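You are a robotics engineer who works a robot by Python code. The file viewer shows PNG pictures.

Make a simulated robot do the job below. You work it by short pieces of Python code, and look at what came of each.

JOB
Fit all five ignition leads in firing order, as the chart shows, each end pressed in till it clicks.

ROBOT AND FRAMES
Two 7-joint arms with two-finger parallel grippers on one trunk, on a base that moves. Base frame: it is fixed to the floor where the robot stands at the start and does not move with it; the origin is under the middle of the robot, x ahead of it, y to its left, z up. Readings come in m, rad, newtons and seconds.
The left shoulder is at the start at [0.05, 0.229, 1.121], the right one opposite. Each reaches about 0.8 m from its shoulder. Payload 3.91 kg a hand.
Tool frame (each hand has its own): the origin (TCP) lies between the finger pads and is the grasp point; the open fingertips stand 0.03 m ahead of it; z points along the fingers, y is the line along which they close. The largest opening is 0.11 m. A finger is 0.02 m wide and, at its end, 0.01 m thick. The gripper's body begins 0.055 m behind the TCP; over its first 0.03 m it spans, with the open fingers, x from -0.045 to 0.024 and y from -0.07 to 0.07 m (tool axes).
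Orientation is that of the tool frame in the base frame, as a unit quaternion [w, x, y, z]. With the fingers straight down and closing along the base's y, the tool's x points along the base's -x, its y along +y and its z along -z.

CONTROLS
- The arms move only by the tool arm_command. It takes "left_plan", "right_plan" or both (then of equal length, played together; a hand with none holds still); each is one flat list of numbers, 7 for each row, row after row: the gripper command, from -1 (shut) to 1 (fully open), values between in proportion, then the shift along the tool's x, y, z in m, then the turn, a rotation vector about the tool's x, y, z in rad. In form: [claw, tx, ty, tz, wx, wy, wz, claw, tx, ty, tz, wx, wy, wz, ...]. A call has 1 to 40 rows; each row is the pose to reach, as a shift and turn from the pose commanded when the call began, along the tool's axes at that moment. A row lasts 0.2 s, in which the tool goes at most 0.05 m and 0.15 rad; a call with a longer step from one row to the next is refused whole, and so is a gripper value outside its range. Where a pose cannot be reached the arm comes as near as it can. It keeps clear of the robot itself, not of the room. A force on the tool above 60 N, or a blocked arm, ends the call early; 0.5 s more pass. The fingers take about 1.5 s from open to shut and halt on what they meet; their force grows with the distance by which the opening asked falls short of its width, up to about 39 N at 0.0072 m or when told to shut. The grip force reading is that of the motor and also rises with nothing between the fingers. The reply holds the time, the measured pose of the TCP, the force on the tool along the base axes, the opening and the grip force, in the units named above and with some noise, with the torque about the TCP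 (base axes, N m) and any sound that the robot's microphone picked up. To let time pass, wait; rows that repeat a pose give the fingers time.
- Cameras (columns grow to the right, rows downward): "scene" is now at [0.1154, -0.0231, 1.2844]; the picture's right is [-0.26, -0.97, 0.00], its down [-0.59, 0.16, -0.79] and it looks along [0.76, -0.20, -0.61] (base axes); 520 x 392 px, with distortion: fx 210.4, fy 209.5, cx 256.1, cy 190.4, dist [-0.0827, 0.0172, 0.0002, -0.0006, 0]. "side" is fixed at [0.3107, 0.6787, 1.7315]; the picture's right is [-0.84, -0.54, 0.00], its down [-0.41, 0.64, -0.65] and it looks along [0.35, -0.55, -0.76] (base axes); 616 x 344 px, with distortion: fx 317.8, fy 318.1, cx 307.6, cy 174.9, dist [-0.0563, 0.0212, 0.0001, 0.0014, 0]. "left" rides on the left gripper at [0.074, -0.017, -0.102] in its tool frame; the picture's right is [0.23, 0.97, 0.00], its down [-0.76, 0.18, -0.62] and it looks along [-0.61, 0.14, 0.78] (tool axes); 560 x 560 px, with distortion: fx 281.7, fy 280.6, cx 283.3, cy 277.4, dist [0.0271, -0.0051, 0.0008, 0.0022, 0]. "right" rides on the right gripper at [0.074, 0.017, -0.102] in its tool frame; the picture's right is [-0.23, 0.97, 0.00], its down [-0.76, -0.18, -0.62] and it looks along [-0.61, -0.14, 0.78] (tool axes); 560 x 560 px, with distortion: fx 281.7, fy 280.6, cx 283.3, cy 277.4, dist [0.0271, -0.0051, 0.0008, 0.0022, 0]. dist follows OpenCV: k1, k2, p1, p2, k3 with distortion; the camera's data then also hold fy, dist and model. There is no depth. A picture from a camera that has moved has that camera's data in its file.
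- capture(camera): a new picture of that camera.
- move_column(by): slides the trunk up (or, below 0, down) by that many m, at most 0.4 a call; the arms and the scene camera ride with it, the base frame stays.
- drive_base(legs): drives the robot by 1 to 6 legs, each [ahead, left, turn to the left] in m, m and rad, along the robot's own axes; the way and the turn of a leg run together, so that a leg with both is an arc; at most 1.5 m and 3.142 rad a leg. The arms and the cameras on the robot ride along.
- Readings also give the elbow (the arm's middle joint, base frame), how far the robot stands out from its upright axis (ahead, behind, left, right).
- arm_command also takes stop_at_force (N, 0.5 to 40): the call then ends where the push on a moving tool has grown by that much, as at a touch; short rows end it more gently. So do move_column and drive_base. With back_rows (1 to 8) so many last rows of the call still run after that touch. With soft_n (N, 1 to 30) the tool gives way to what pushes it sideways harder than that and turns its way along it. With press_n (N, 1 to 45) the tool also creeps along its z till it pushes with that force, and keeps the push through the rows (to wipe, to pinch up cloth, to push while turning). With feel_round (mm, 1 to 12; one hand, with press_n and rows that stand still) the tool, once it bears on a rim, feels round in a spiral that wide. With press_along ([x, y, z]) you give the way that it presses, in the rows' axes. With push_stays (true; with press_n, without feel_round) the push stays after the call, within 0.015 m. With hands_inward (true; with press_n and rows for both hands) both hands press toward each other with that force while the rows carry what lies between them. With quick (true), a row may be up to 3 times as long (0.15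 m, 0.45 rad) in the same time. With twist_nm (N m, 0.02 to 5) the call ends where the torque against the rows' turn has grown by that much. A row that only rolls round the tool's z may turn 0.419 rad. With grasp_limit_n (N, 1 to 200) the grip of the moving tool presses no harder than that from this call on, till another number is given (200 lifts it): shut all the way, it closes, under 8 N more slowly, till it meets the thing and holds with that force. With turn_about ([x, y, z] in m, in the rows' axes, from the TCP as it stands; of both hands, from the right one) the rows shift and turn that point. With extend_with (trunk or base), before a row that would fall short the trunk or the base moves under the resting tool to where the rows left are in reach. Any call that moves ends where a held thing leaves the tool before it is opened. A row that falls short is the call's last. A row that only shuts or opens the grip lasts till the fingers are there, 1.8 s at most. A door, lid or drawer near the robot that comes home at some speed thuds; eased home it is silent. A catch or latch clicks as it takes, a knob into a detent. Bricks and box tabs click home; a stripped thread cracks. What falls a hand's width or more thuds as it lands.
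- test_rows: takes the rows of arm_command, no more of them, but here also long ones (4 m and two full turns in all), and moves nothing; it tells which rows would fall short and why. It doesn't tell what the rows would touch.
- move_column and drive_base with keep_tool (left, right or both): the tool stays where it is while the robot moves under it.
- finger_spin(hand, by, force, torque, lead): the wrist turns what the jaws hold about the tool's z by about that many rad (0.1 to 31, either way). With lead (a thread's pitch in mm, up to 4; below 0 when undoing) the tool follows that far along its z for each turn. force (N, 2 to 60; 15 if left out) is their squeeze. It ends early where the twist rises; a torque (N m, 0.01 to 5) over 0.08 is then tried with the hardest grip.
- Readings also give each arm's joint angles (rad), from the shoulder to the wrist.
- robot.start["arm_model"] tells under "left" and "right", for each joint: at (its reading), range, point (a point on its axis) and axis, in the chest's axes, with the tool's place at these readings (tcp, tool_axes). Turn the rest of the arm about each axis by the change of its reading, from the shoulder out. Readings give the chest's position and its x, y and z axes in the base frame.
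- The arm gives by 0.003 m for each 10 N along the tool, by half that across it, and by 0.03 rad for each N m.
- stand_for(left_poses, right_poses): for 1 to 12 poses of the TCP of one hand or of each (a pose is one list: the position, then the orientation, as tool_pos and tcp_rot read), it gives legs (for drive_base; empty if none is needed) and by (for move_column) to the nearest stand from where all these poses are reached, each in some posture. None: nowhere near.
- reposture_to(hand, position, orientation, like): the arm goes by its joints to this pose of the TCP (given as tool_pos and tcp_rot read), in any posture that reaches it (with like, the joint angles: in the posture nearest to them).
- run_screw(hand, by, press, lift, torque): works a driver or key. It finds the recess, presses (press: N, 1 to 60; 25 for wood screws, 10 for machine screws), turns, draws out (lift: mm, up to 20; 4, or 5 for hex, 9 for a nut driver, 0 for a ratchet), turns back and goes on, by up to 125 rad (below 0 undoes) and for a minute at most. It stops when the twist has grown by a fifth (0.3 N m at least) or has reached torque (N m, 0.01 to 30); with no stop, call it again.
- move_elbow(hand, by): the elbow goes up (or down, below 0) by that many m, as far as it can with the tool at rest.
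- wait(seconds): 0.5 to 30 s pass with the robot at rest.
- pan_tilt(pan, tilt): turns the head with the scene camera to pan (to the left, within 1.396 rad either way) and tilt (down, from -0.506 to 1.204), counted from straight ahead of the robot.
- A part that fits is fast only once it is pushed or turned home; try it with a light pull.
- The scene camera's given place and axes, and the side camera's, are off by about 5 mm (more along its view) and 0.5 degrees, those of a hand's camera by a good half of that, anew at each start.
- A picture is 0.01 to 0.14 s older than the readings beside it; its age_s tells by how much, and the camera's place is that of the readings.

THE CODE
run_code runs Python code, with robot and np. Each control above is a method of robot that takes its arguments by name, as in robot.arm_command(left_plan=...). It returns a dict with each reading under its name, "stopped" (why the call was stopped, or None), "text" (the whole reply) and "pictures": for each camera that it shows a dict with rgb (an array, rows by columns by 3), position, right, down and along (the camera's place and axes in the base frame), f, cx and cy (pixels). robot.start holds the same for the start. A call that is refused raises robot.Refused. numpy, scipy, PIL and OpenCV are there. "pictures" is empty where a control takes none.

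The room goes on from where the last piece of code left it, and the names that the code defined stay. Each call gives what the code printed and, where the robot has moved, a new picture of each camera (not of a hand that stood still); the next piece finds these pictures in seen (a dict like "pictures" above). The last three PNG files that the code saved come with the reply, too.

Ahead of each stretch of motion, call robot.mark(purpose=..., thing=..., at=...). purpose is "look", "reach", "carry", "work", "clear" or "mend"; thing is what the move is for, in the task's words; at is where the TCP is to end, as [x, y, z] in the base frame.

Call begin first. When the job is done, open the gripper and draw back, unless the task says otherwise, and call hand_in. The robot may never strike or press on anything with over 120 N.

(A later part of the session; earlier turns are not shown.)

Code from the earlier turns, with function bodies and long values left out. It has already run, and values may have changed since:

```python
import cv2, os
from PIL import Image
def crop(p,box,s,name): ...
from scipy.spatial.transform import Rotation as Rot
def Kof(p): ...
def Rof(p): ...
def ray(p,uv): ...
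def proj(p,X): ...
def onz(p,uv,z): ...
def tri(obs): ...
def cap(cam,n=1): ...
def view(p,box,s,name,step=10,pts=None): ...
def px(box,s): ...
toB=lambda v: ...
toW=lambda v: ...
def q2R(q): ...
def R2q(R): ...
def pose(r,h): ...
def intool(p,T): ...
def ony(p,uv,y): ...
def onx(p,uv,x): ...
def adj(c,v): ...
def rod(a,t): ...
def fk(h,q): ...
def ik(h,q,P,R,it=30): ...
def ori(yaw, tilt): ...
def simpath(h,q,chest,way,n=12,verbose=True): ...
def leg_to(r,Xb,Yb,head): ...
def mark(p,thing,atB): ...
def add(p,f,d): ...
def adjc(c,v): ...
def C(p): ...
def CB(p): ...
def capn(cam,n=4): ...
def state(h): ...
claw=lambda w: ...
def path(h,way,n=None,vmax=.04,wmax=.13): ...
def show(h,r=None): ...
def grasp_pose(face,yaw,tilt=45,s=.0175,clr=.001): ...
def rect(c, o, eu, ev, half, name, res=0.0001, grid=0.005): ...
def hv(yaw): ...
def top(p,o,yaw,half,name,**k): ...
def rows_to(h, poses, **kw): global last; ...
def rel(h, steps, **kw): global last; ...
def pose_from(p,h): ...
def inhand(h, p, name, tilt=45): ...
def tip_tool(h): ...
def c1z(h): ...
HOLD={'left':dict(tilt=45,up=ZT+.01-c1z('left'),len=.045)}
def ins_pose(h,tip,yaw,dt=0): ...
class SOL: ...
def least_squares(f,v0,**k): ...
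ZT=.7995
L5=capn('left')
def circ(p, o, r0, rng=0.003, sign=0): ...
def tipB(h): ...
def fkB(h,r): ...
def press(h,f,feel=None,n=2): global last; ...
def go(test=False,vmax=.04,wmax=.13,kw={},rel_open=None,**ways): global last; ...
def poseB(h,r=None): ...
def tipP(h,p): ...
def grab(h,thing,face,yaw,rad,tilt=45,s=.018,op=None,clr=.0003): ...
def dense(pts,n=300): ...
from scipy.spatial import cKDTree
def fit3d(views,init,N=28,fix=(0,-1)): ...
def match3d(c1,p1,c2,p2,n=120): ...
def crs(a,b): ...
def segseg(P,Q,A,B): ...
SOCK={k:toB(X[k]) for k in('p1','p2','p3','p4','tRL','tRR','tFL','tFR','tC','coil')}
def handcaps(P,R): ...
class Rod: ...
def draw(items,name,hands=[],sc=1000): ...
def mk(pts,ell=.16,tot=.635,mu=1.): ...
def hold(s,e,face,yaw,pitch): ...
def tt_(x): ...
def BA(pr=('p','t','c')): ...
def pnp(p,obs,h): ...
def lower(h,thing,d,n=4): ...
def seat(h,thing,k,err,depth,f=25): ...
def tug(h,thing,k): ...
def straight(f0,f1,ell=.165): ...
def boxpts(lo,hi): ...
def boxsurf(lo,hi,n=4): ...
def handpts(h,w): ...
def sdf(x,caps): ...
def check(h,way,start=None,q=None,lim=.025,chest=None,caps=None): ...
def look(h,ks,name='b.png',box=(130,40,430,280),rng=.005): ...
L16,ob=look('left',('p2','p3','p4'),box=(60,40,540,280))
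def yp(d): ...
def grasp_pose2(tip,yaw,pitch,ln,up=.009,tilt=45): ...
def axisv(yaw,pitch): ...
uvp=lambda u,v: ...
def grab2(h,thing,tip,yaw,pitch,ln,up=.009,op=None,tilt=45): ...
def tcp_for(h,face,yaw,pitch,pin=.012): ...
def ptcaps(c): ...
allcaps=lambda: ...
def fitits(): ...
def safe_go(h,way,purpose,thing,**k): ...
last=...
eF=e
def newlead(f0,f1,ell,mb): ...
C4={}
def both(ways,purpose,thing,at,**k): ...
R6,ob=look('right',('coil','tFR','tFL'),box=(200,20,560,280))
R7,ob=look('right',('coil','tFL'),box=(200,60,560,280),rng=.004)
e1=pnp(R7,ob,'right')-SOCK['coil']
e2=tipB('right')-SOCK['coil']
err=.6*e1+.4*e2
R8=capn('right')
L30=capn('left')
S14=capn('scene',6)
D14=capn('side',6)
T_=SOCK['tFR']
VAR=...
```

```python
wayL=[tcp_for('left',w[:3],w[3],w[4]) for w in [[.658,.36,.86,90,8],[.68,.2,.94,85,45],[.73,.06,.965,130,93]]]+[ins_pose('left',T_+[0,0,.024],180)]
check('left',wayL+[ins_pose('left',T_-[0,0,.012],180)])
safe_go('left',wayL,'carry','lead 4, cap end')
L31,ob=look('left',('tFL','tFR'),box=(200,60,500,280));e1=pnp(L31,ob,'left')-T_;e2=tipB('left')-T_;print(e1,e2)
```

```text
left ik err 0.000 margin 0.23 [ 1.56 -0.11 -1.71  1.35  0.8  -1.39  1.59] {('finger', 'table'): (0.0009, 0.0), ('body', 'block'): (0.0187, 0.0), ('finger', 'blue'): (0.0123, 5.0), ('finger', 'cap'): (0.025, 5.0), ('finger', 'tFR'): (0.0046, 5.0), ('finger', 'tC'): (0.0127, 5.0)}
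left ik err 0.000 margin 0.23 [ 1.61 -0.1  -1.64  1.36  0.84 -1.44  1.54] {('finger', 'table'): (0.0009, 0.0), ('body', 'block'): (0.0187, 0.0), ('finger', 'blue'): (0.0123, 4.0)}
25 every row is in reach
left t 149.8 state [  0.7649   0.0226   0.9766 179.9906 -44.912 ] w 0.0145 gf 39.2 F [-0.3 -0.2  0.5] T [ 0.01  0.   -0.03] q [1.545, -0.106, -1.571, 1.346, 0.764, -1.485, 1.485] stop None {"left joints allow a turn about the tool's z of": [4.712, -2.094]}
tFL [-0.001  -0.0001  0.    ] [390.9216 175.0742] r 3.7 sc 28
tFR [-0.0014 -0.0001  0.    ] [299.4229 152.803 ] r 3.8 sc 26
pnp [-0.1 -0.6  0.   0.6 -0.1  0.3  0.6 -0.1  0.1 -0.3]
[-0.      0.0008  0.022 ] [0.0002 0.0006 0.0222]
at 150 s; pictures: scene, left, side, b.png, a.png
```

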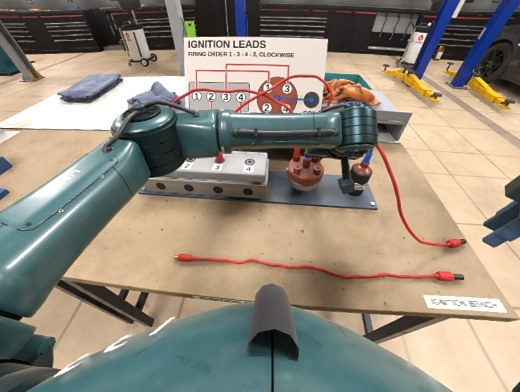

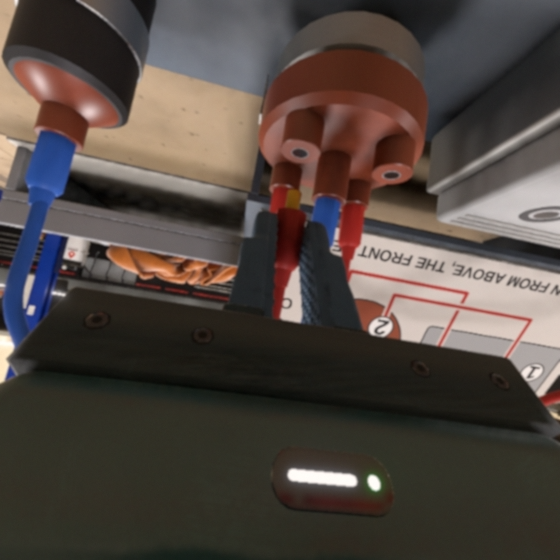

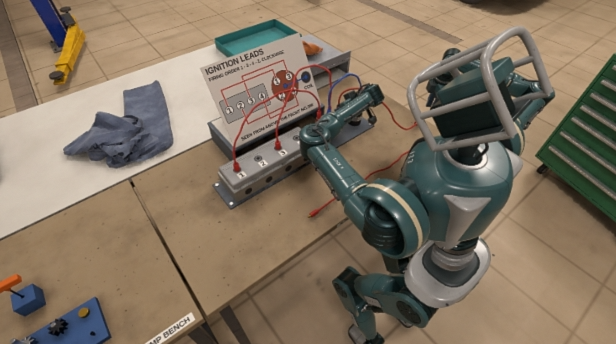

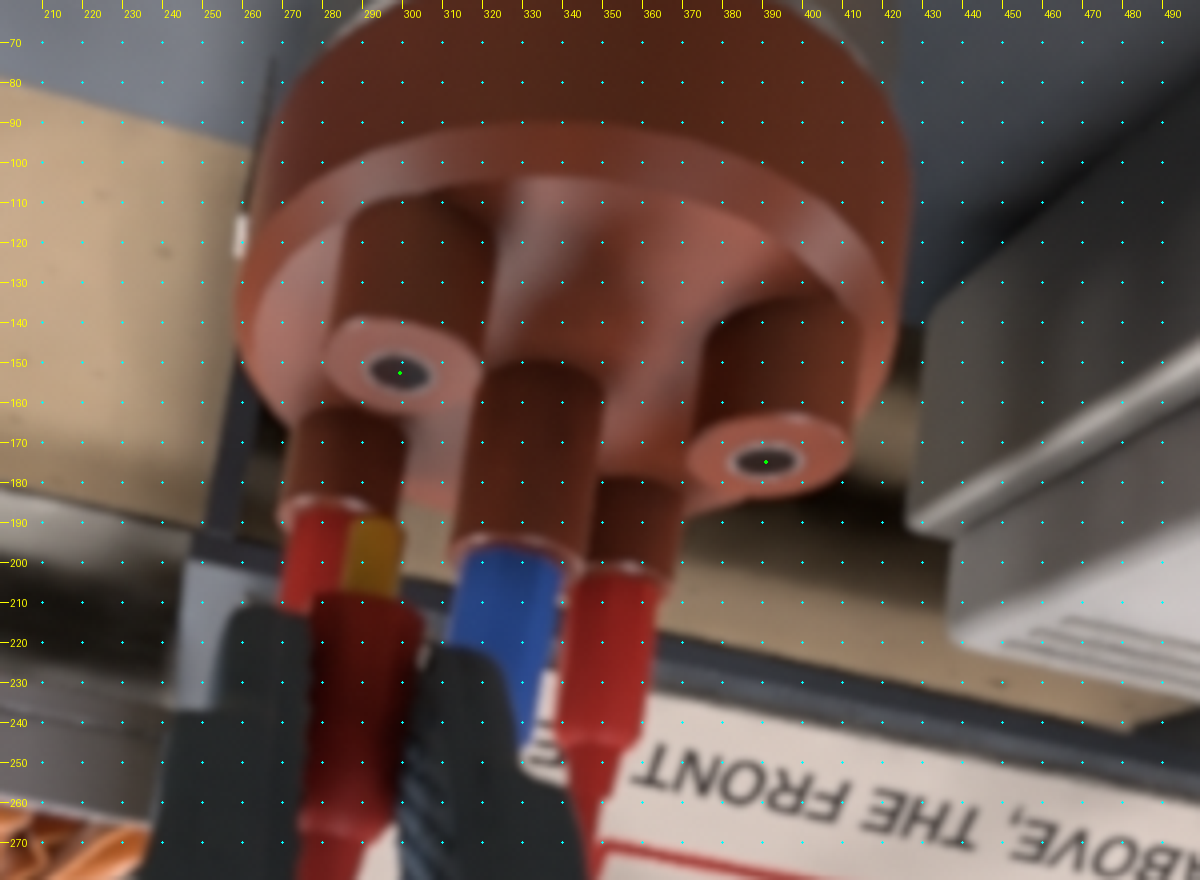

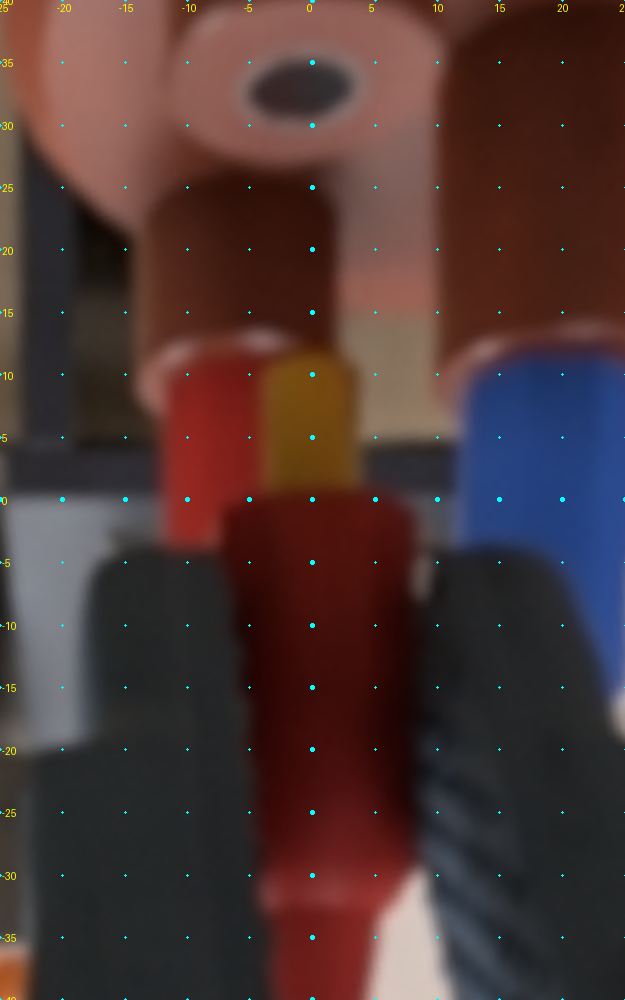

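```python
def finish(h,thing,k,ks,err,depth,box=(200,60,500,280)):
    lower(h,thing,-err+[0,0,.0035])
    p,ob=look(h,ks,box=box,rng=.004);e1=pnp(p,ob,h)-SOCK[k];e2=tipB(h)-SOCK[k];err=.6*e1+.4*e2;print(e1,e2)
    if np.hypot(*err[:2])<.0035 and np.linalg.norm(e1-e2)<.003:
        if np.hypot(*err[:2])>.001: seat(h,thing,k,err,depth)
        else: mark('work',thing,state(h)[:3]-err-[0,0,depth]);press(h,25,3);print('tip',tipB(h)-SOCK[k])
        if last.get('heard')=='snap': tug(h,thing,k)
    inhand(h,capn(h),'a.png',HOLD[h]['tilt'])
finish('left','lead 4, cap end into tower 4','tFR',('tFL',),.5*(e1+e2)+[.0005,0,0],.012)
S15=capn('scene',6);view(S15,(410,215,490,265),12,'c.png',5);R9=capn('right');view(R9,(0,0,560,380),2.4,'b.png',20)
```

```text
left t 150.9 state [  0.7649   0.0219   0.9579 180.0321 -44.8877] w 0.0145 gf 39.3 F [-0.4 -0.1 -0.7] T [ 0.01 -0.03  0.03] q [1.511, -0.11, -1.592, 1.339, 0.735, -1.468, 1.503] stop None {"left joints allow a turn about the tool's z of": [4.712, -2.094]}
tFL [0.0032 0.0026 0.    ] [388.3926 206.3706] r 3.8 sc 20
pnp [-0.1 -0.2 -0.5 -1.2 -0.1  0.3 -0.1 -0.1]
[-0.0003 -0.0002  0.0032] [ 0.0002 -0.      0.0036]
left t 154.6 state [  0.7633   0.0213   0.9415 180.1725 -47.1614] w 0.0145 gf 38.9 F [-2.3  0.   1.8] T [ 0.02  0.03 -0.02] q [1.473, -0.106, -1.62, 1.361, 0.66, -1.457, 1.552] stop stopped in row 2 (left hand): it sank and bears again, or is held from two sides; the commanded pose is now the measured one {'left_mean force': [-1.35, 0.5, 7.75], 'right_mean force': [-0.1, -0.09, 0.03], "left joints allow a turn about the tool's z of": [4.887, -2.094], 'the left tool went since the first touch': [-0.0014, 0.0006, -0.0094], 'heard': 'snap', 'stopped in row 2 (left hand)': 'it sank and bears again, or is held from two sides;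 the commanded pose is now the measured one'}
tip [ 0.0004 -0.0009 -0.012 ]
left t 156.3 state [  0.763    0.0213   0.941  180.1287 -46.9534] w 0.0145 gf 39.0 F [-1.   0.3 -2.2] T [-0.03  0.06 -0.01] q [1.471, -0.106, -1.616, 1.36, 0.661, -1.459, 1.546] stop stopped in row 6 (left hand): the force on the tool changed by as much as was asked; the commanded pose now lies on the row's line, as far along as the tool got {"left joints allow a turn about the tool's z of": [4.887, -2.094], 'stopped in row 6 (left hand)': "the force on the tool changed by as much as was asked; the commanded pose now lies on the row's line, as far along as the tool got"}
tip [-0.     -0.0008 -0.0126]
at 156 s; pictures: scene, left, side, a.png, c.png, b.png
```

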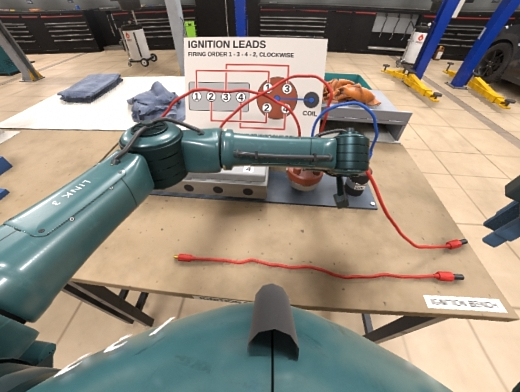

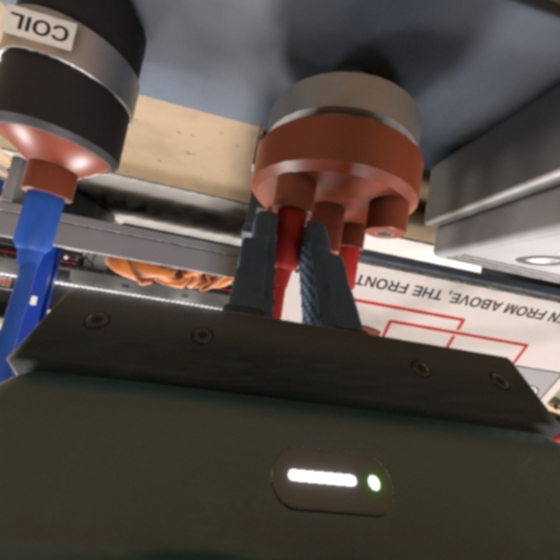

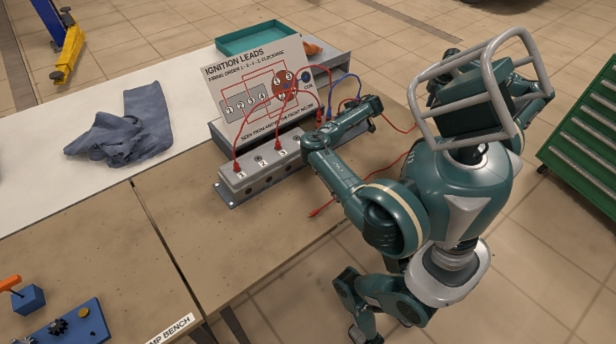

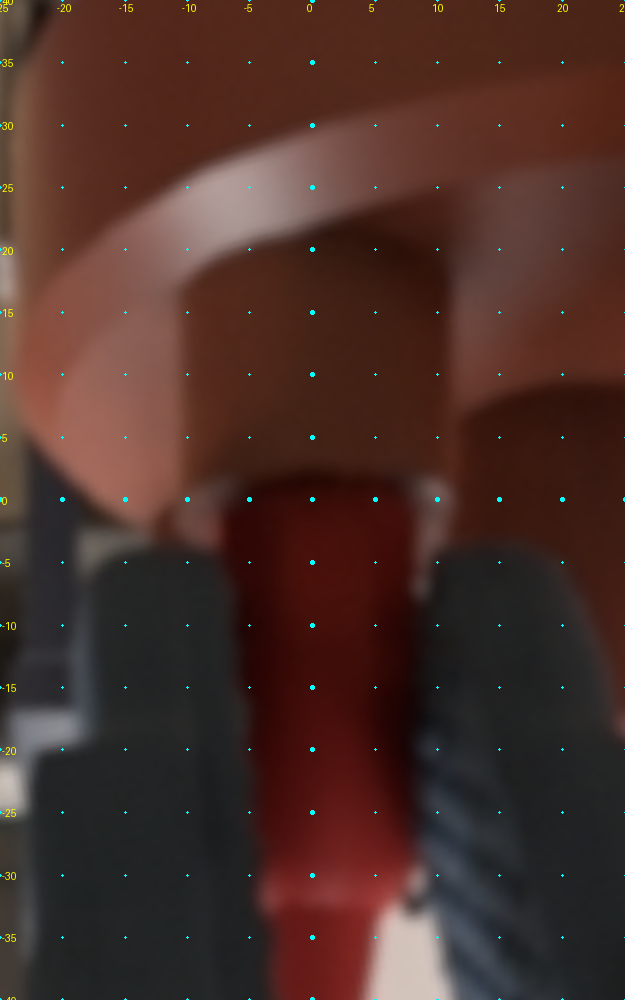

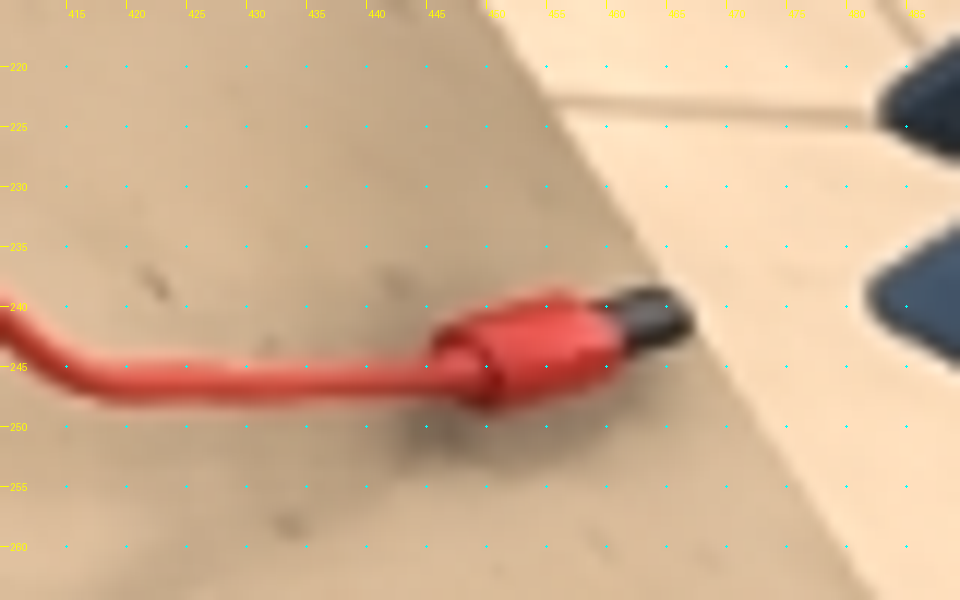

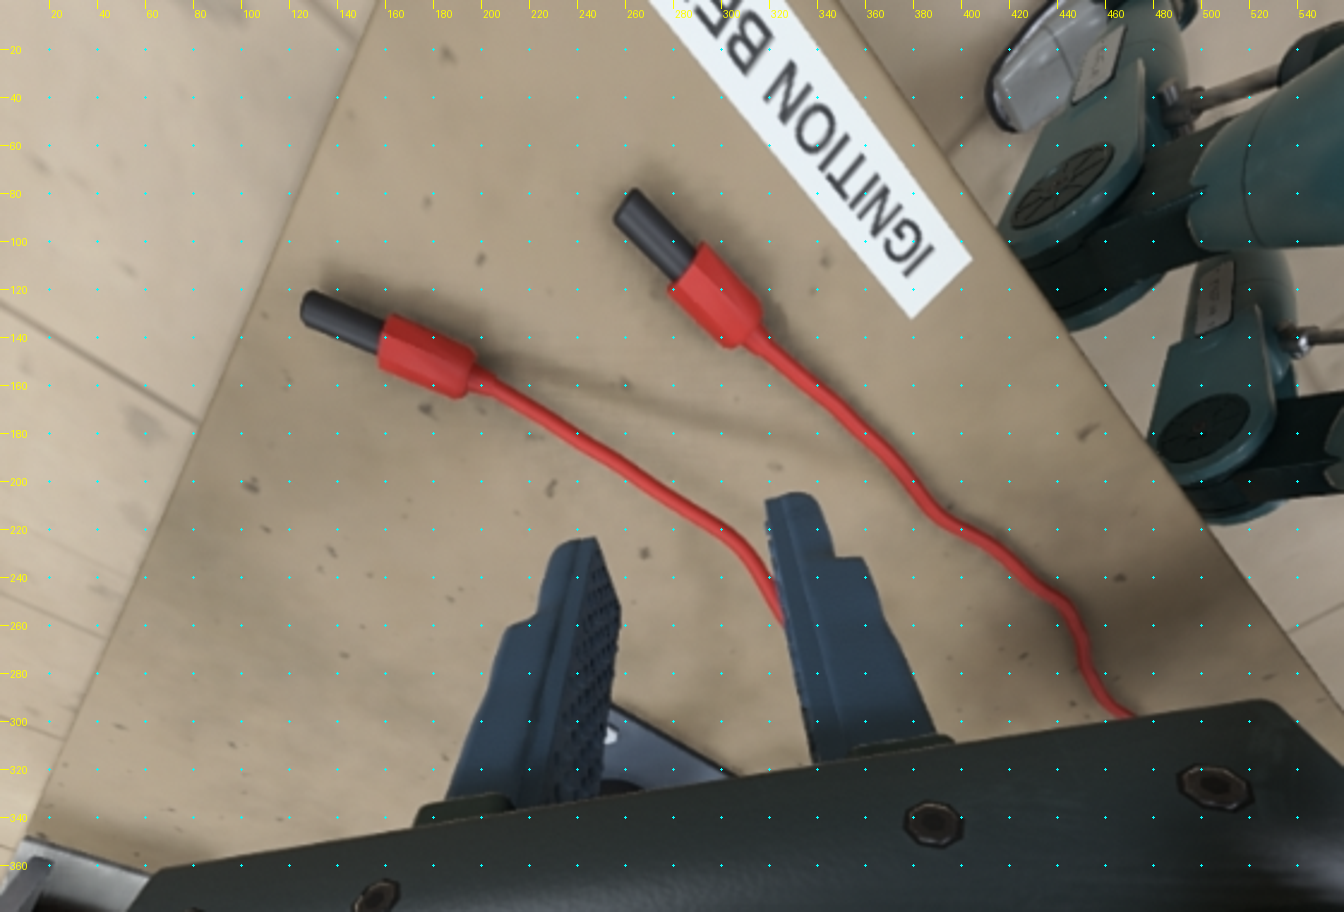

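```python
def bootfit(ps,tip,yaw,pitch,plug=True,name='c.png'):
    pin,rp,bl,rb_=(.027,.006,.032,.0103) if plug else (.012,.0035,.030,.0083)
    an=np.linspace(0,2*np.pi,24,endpoint=False);SS=8
    def hulls(c,v):
        a=axisv(v[3],v[4]);e1=hv(v[3]+90);e2=np.cross(a,e1);E=np.outer(np.cos(an),e1)+np.outer(np.sin(an),e2);t=v[:3]*1e-3
        return [proj(c,np.r_[t-a*s0+E*r0,t-a*s1+E*r1]) for s0,r0,s1,r1 in((0,rp*.9,pin,rp),(pin,rb_,pin+bl,rb_*.97),(pin+bl,.0055,pin+bl+.01,.004))]
    v0=np.r_[np.array(tip)*1e3,yaw,pitch];Ds=[]
    for p in ps:
        c=CB(p);h=np.concatenate(hulls(c,v0));lo=np.maximum(h.min(0).astype(int)-6,0);hi=h.max(0).astype(int)+7;I=p['rgb'][lo[1]:hi[1],lo[0]:hi[0]].astype(float)
        red=(I[...,0]-I[...,1])/(I[...,0]+1e-3);bg=np.median(np.r_[red[0],red[-1],red[:,0],red[:,-1]]);fg=np.percentile(red,93);Mr=np.clip((red-bg)/(fg-bg)*1.5-.25,0,1)
        ch=(I[...,0]-I[...,2]);b2=np.percentile(np.r_[ch[0],ch[-1],ch[:,0],ch[:,-1]],25);Mk=np.clip(1.25-1.5*ch/b2,0,1)*(1 if plug else 0);Ds.append((c,lo,I,Mr,Mk))
    def rend(d,v):
        c,lo,I=d[:3];ms=[]
        for h in hulls(c,v):
            m=np.zeros((I.shape[0]*SS,I.shape[1]*SS),'u1');cv2.fillConvexPoly(m,cv2.convexHull((((h-lo+.5)*SS-.5)*16).astype('i4')),255,cv2.LINE_8,4);ms.append(m)
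        r_=np.maximum(ms[1],ms[2]);k=np.where(r_>0,0,ms[0]).astype('u1')
        return [cv2.GaussianBlur(cv2.resize(m,I.shape[1::-1],interpolation=cv2.INTER_AREA)/255.,(0,0),.6) for m in(r_,k)]
    def f(v):
        out=[]
        for d in Ds:
            r_,k=rend(d,v);out+=[(r_-d[3]).ravel()]+([(k-d[4]).ravel()] if plug else [])
        return np.concatenate(out)
    v=v0.copy();st_=np.array([.5,.5,.5,1,1])
    for it in range(10):
        J=np.array([(f(v+e*st_)-f(v-e*st_))/2 for e in np.eye(5)]).T;dv=np.linalg.solve(J.T@J+.02*np.eye(5),-J.T@f(v));v+=np.clip(dv,-4,4)*st_
    ims=[]
    for d in Ds:
        s=int(560/max(d[2].shape[:2]));im=cv2.resize(d[2].astype('u1'),None,fx=s,fy=s,interpolation=cv2.INTER_CUBIC)
        for h in hulls(d[0],v): cv2.polylines(im,[cv2.convexHull(((h-d[1]+.5)*s).astype('i4'))],True,(0,255,0),1)
        o=np.zeros((560,560,3),'u1');o[:im.shape[0],:im.shape[1]]=im;ims.append(o)
    Image.fromarray(np.hstack(ims)).save(name);return v[:3]*1e-3,v[3],v[4]
f1=px((410,215),12);f2=px((0,0),2.4)
tp=tri([(CB(S15),f1(668,315)),(CB(R9),f2(309,308))]);bk=tri([(CB(S15),f1(468,366)),(CB(R9),f2(465,374))]);print(tp,bk,yp(tp[0]-bk[0]))
bf=bootfit([S15,R9],tp[0],*yp(tp[0]-bk[0])[:2]);print(bf)
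```

```text
(array([ 0.6465, -0.3778,  0.81  ]), [array([-0.1, -0.2]), array([ 0.2, -0.6])]) (array([ 0.6307, -0.3246,  0.8088]), [array([-0., -0.]), array([ 0. , -0.1])]) (np.float64(286.4924791062541), np.float64(-1.2142111936241986), np.float64(0.05553433463870847))
(array([ 0.6462, -0.3781,  0.8117]), np.float64(287.4884230814602), np.float64(0.504140987698094))
at 156 s; pictures: c.png
```

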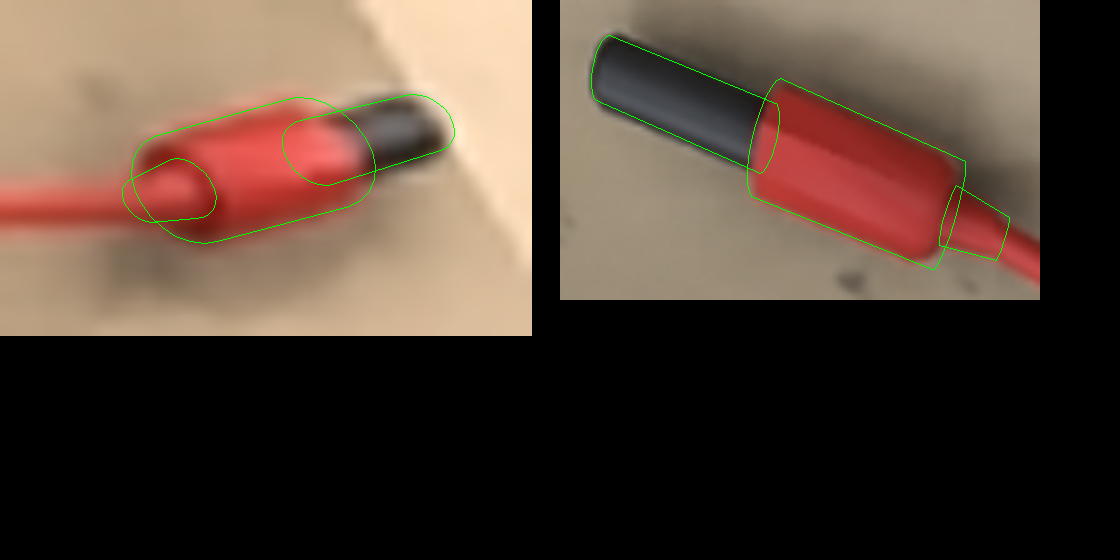

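```python
fC=np.array([.6465,-.3785,0])-hv(287)*.027;g=grasp_pose(fC,287,40,.02)
wayR=[[*(g[:3]+[0,0,.042]),287,40,.036]];check('right',wayR+[g])
safe_go('right',wayR,'reach','lead 4, plug end')
R10=capn('right');top(R10,fC+[0,0,ZT+.01],287,(.035,.05),'a.png')
S16=capn('scene',6);print(bootfit([S16,R10],*bf))
```

```text
right ik err 0.000 margin 0.19 [ 1.47  1.26 -1.95  1.96  0.73 -1.52 -0.96] {('finger', 'table'): (0.001, 2.0)}
right ik err 0.000 margin 0.28 [ 1.57  1.3  -1.92  2.02  0.79 -1.59 -1.03] {}
11 every row is in reach
right t 159.0 state [  0.6288  -0.3234   0.8714 287.0177  40.0409] w 0.0346 gf 0.0 F [0.3 0.3 0.5] T [-0.02  0.03 -0.02] q [1.742, 1.283, -2.124, 2.018, 0.824, -1.555, -0.997] stop None {"right joints allow a turn about the tool's z of": [4.014, -2.094]}
(array([ 0.6447, -0.3787,  0.8113]), np.float64(287.4041636826736), np.float64(0.6169826589410847))
at 159 s; pictures: scene, right, side, a.png, c.png
```

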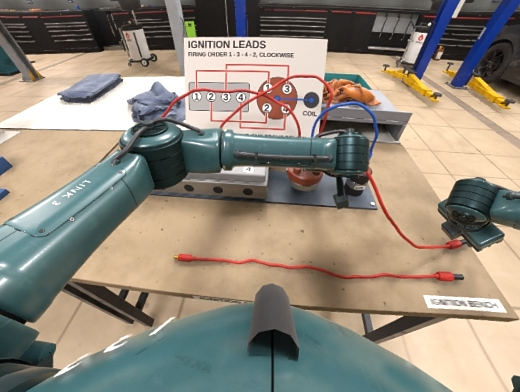

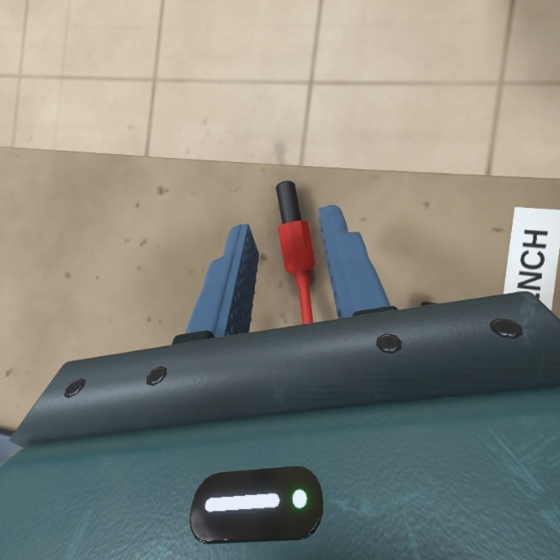

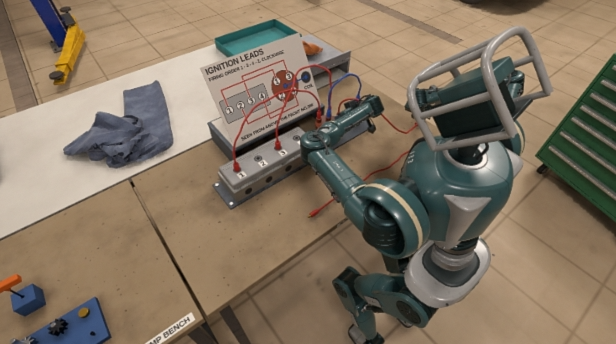

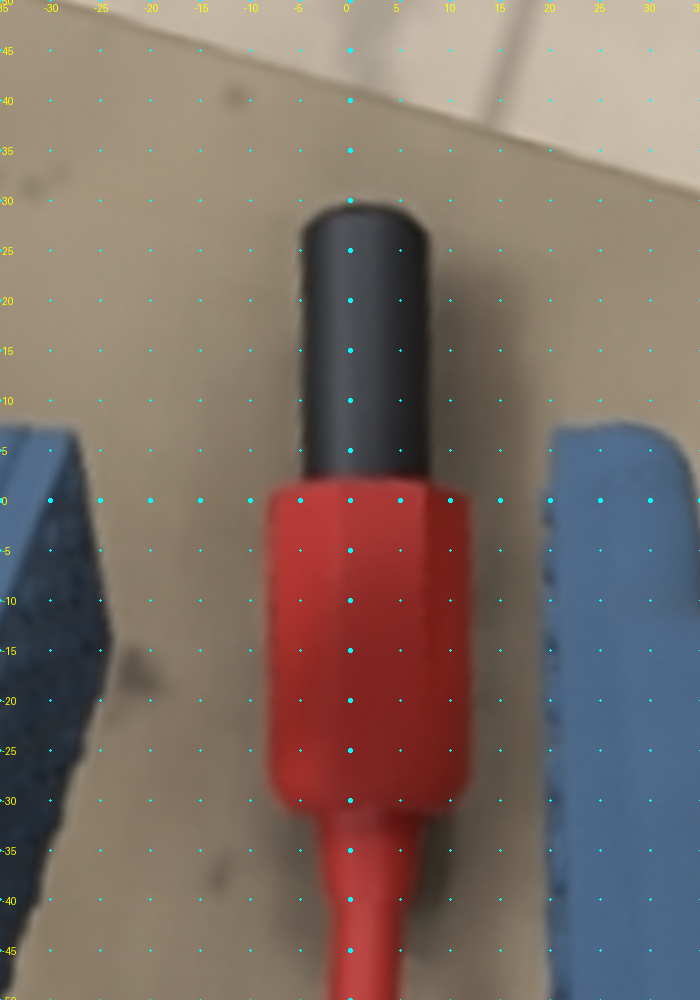

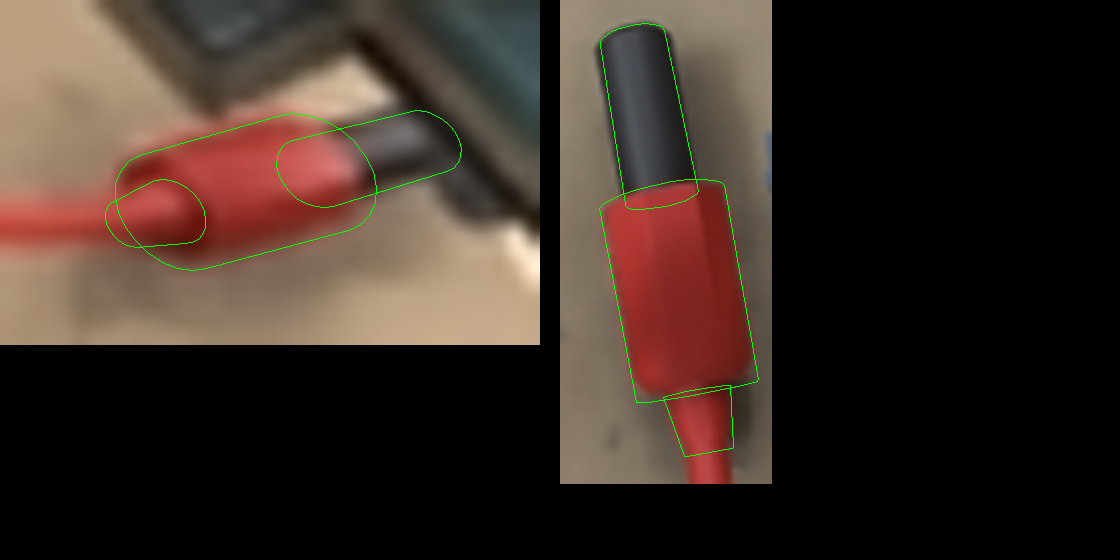

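```python
fC=fC+hv(197)*.0014+hv(287)*.0004
grab('right','lead 4, plug end',fC,287.2,.01,tilt=40,s=.0205)
R11=capn('right');inhand('right',R11,'a.png',40)
W4=[[.636,-.345,.87,285,10],[.60,-.07,.98,225,68],[.70,.19,1.0,168,88],[*(SOCK['p4']+[0,0,.05]),158,90]]
its=fitits()
for ell,th0,col in((.175,0,'blue'),(.16,0,'green'),(.19,0,'red'),(.175,-1.2,'orange')):
    c=mk([SOCK['tFR'],SOCK['tFR']+[0,0,.06],[.75,-.04,1.02],[.68,-.13,.96],[.62,-.2,.86],[.625,-.31,.812],[*fC[:2],.809]],ell,.635);c.GJ=1.3;c.hold(0,SOCK['tFR'],180,90);c.Th=th0
    c.move(1,[[*fC[:2],.809,287,0]]+W4+[[*SOCK['p4'],158,90]],allcaps());print(c.Th);its+=[(c.x,col,4)];C4[col]=c
    if col=='blue': its+=[(x,col,1) for x in c.tr]
draw(its,'b.png')
wayR=[tcp_for('right',w[:3],w[3],w[4],.027) for w in W4];check('right',wayR+[ins_pose('right',SOCK['p4']-[0,0,.027],158)])
wayL=[[.715,.025,.975,180,-45,.023],[.61,.13,1.0,168,-25,.028],[.56,.55,.98,120,12,.032]];check('left',wayL,np.r_[state('left'),.023])
```

```text
right t 161.7 state [  0.6286  -0.3216   0.8295 286.8689  40.0601] w 0.0346 gf 0.0 F [ 0.  -0.3  0.5] T [-0.01 -0.01 -0.01] q [1.635, 1.23, -2.149, 1.962, 0.77, -1.478, -0.909] stop None {"right joints allow a turn about the tool's z of": [4.014, -2.094]}
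right t 162.7 state [  0.6285  -0.3215   0.8295 287.476   40.06  ] w 0.019 gf 39.0 F [0.3 0.3 0.5] T [ 0.   -0.01  0.  ] q [1.635, 1.234, -2.149, 1.967, 0.764, -1.475, -0.916] stop None {'left_mean force': [-2.84, 0.73, -2.53], 'right_mean force': [-0.01, 0.13, 0.14], "right joints allow a turn about the tool's z of": [4.014, -2.094]}
{'tilt': 40, 'up': np.float64(0.009393005121035913), 'len': 0.0465, 'y': 0}
-2.9600886427651423
-2.891046691547052
-2.9715272233821834
-3.626040594670836
right ik err 0.000 margin 0.07 [ 1.65 -0.22 -1.93  1.15  0.94 -1.47  1.9 ] {('finger', 'table'): (0.0006, 0.0), ('finger', 'cover'): (0.0059, 5.0), ('body', 'lead3'): (0.0214, 5.0)}
left ik err 0.000 margin 0.16 [ 1.94  1.45 -1.81  2.07  1.58 -1.85 -0.44] {('finger', 'cap'): (0.0244, 0.0), ('finger', 'tFL'): (0.023, 0.0), ('finger', 'tFR'): (0.0046, 0.0), ('finger', 'tC'): (0.0129, 0.0), ('finger', 'blue'): (0.0126, 0.0)}
at 163 s; pictures: scene, right, side, a.png, b.png
```

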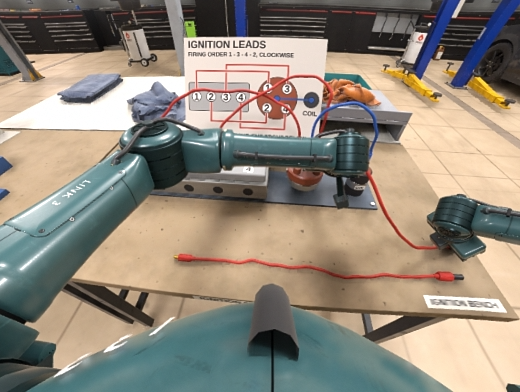

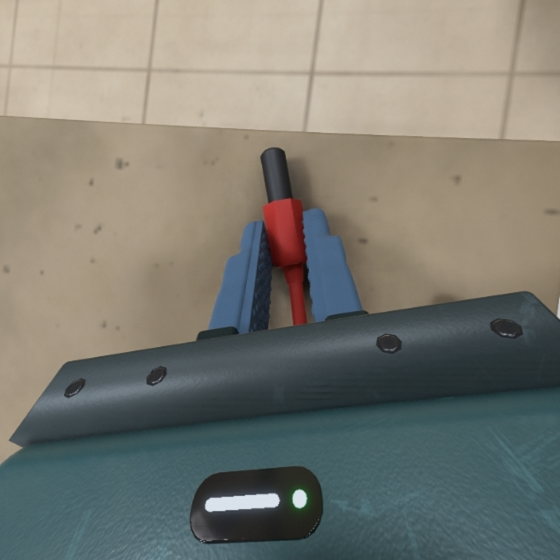

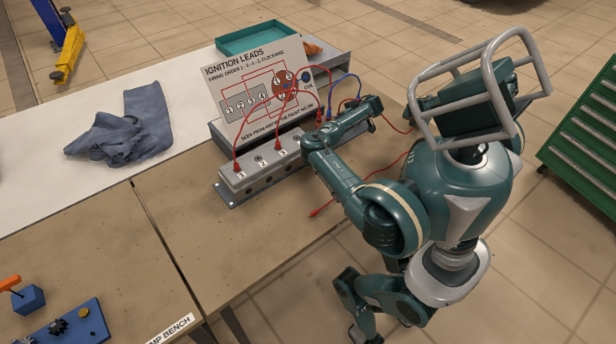

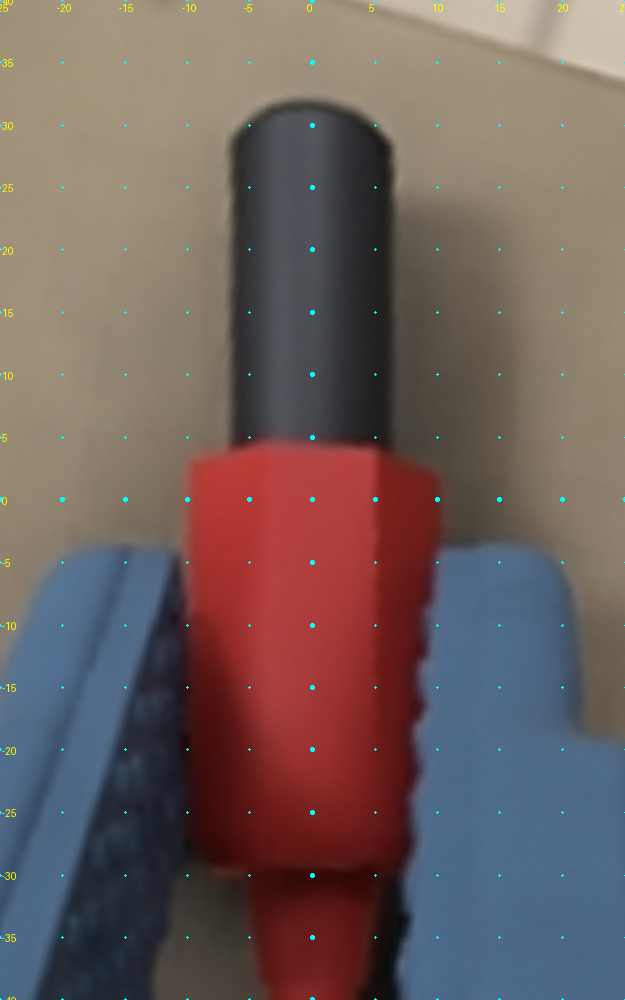

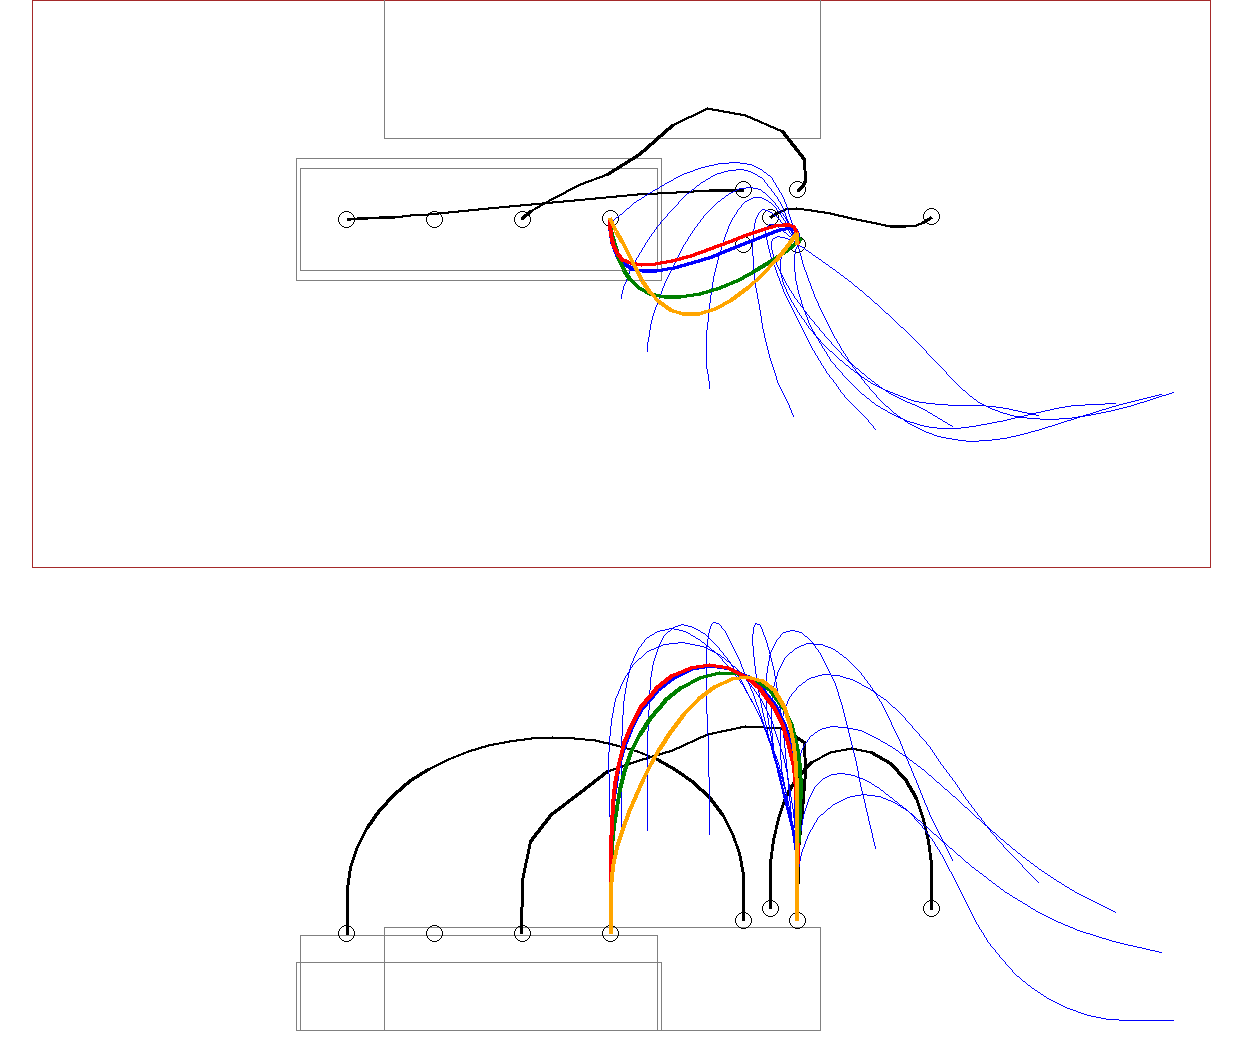

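```python
HOLD['right'].update(len=.0495,y=0)
W4=[[.636,-.345,.87,285,10],[.61,-.09,.98,228,66],[.70,.18,.995,172,88],[*(SOCK['p4']+[0,0,.049]),163,90]]
wayR=[tcp_for('right',w[:3],w[3],w[4],.027) for w in W4]
mark('clear','lead 4, cap end',state('left')[:3]);rel('left',[[0,0,0,.023]])
def mutual(wayL,wayR):
    n=max(len(path('left',wayL)[0]),len(path('right',wayR)[0]));out={};ch=toB(last['chest position'])
    for h,w_ in(('left',wayL),('right',wayR)):
        p0,R0_=poseB(h);q=last[h+'_joint angles'];out[h]=[]
        for r_ in path(h,w_,n)[0]:
            P_=p0+R0_@r_[1:4];R=R0_@Rot.from_rotvec(r_[4:]).as_matrix();q,e,m,pt=ik(h,q,P_-ch,R,6)
            out[h].append(np.r_[P_+np.concatenate(list(handpts(h,.03).values()))@R.T,ch+pt[3]+np.linspace(0,1,8)[:,None]*(pt[5]-pt[3])])
    return min(cKDTree(a).query(b)[0].min() for a,b in zip(out['left'],out['right']))
m=mutual(wayL,wayR);print('gap',m);assert m>.13
both(dict(left=wayL,right=wayR),'carry','lead 4, plug end',wayR[-1][:3])
R12,ob=look('right',('p4','p2','tFL'),box=(0,40,560,280));e1=pnp(R12,ob,'right')-SOCK['p4'];e2=tipB('right')-SOCK['p4'];print(e1,e2)
```

```text
left t 163.3 state [  0.7636   0.0218   0.9419 180.1694 -47.4101] w 0.0234 gf 0.1 F [ 0.5  0.4 -0.6] T [0.02 0.03 0.  ] q [1.471, -0.106, -1.621, 1.358, 0.653, -1.457, 1.548] stop None {'left_mean force': [-0.91, 0.05, -0.52], 'right_mean force': [0.52, 0.0, 0.12], "left joints allow a turn about the tool's z of": [4.887, -2.094]}
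gap 0.13633233387069965
26 every row is in reach
left t 169.0 state [  0.5598   0.5487   0.9781 119.8509  12.0604] w 0.0324 gf 0.1 F [0.6 0.  0. ] T [0.01 0.   0.01] q [1.372, 1.435, -1.208, 2.072, 1.539, -1.922, -0.436] stop None {"left joints allow a turn about the tool's z of": [2.443, -3.316], "right joints allow a turn about the tool's z of": [1.92, -4.887]}
right t 169.0 state [  0.7948   0.2127   0.9839 162.5853 -50.2104] w 0.0191 gf 39.2 F [-0.6 -0.5 -1.2] T [ 0.01 -0.03  0.01] q [1.773, -0.148, -1.885, 1.258, 0.997, -1.456, 1.817] stop None {"left joints allow a turn about the tool's z of": [2.443, -3.316], "right joints allow a turn about the tool's z of": [1.92, -4.887]}
p4 [ 0.0034 -0.0027  0.    ] [263.4433  99.2896] r 6.9 sc 70
p2 [-0.005 -0.005  0.   ] [ 825.5041 -185.8497] r 6.3 sc 0
tFL [ 0.0043 -0.0087  0.    ] [ 62.614  194.3857] r 4.2 sc 28
pnp [ -2.4 -14.1   1.3   0.2   0.8   0.8  -0.4  -0.1   0.1   1.5  -1.5  10.6]
[ 0.0039 -0.003   0.0265] [ 0.003  -0.0031  0.0262]
at 169 s; pictures: scene, right, left, side, a.png
```

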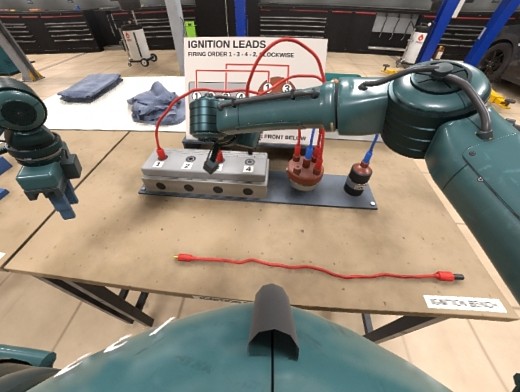

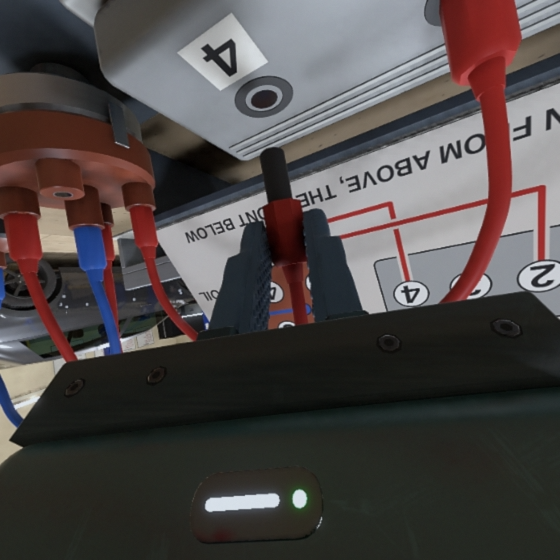

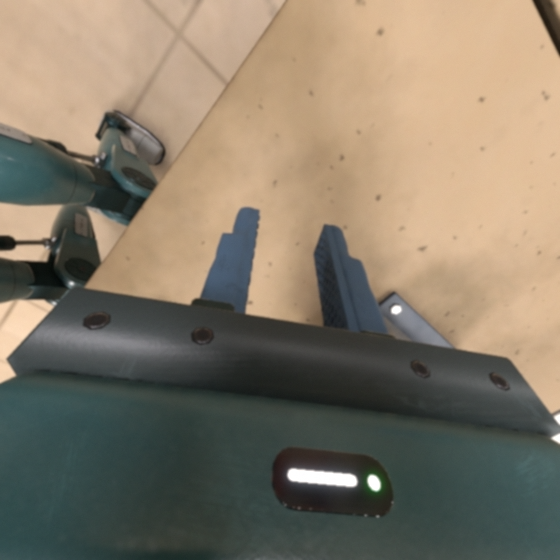

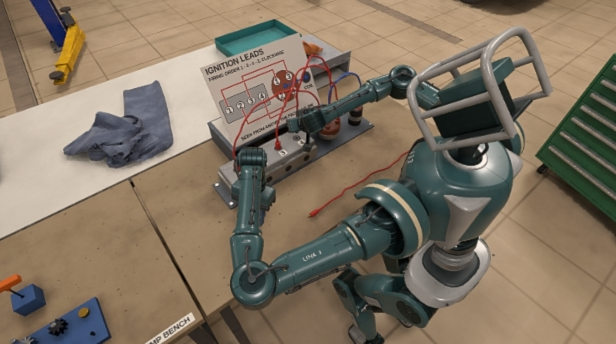

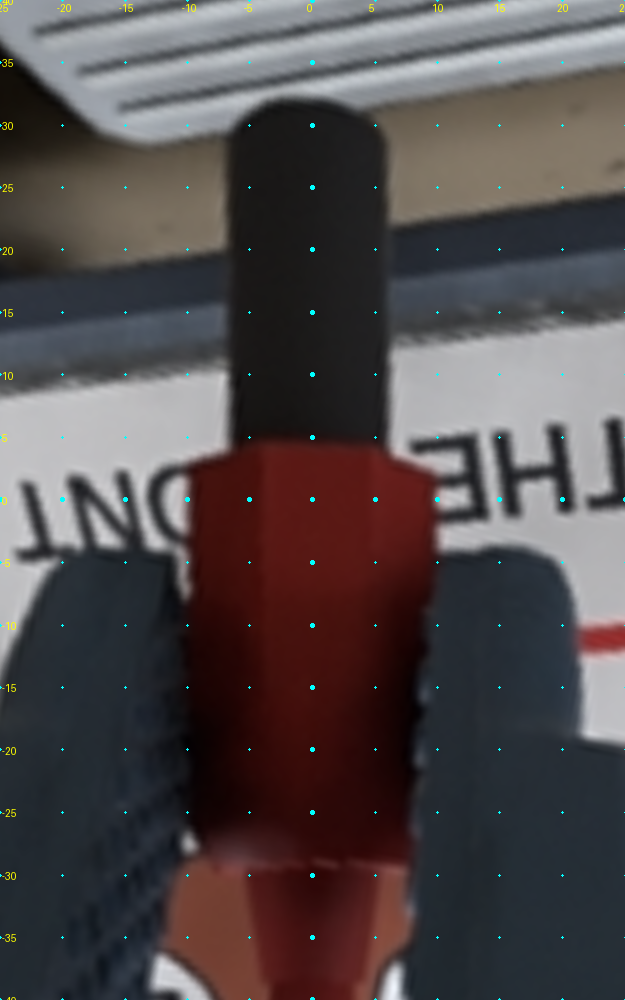

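```python
HOLD['right']['y']=-.0003
ob.pop('p2');e1=pnp(R12,ob,'right')-SOCK['p4'];e2=tipB('right')-SOCK['p4'];print(e1,e2,tipP('right',R12)-SOCK['p4'])
print(circ(R12,SOCK['p4']+[.003,-.002,0],.015,sign=1),circ(L16,SOCK['p3'],.015,sign=1),circ(L5,SOCK['p1'],.015,sign=1))
print(pose_from(R12,'right')[0],toB(last['right_tool_pos']),fkB('right',last)[0])
print(pose_from(R6,'right')[0],toB(R6['read']['right_tool_pos']),fkB('right',R6['read'])[0])
view(R12,(0,40,360,280),3.5,'b.png',pts=list(ob.values()))
```

```text
pnp [ 0.3  0.5 -0.3 -0.9  0.4 -2.1 -0.4  0.5 -0.7  1.8]
[ 0.0036 -0.0027  0.0246] [ 0.0029 -0.0034  0.0262] [ 0.0037 -0.0039  0.0271]
(array([0.814 , 0.2075, 0.8967]), array([263.2908,  98.5517]), np.float64(15.161311527252026), np.float64(53.12691879272461)) (array([0.8111, 0.2977, 0.8967]), array([312.8964, 111.6666]), np.float64(14.891156998748343), np.float64(29.06759262084961)) (array([0.8085, 0.4734, 0.8967]), array([313.2438, 123.369 ]), np.float64(14.719860417915982), np.float64(35.67042541503906))
[0.7955 0.2122 0.9848] [0.7939 0.2129 0.9834] [0.795  0.2133 0.9833]
[ 0.7975 -0.1216  0.9934] [ 0.7968 -0.1207  0.9947] [ 0.7974 -0.1203  0.9943]
at 169 s; pictures: b.png
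```

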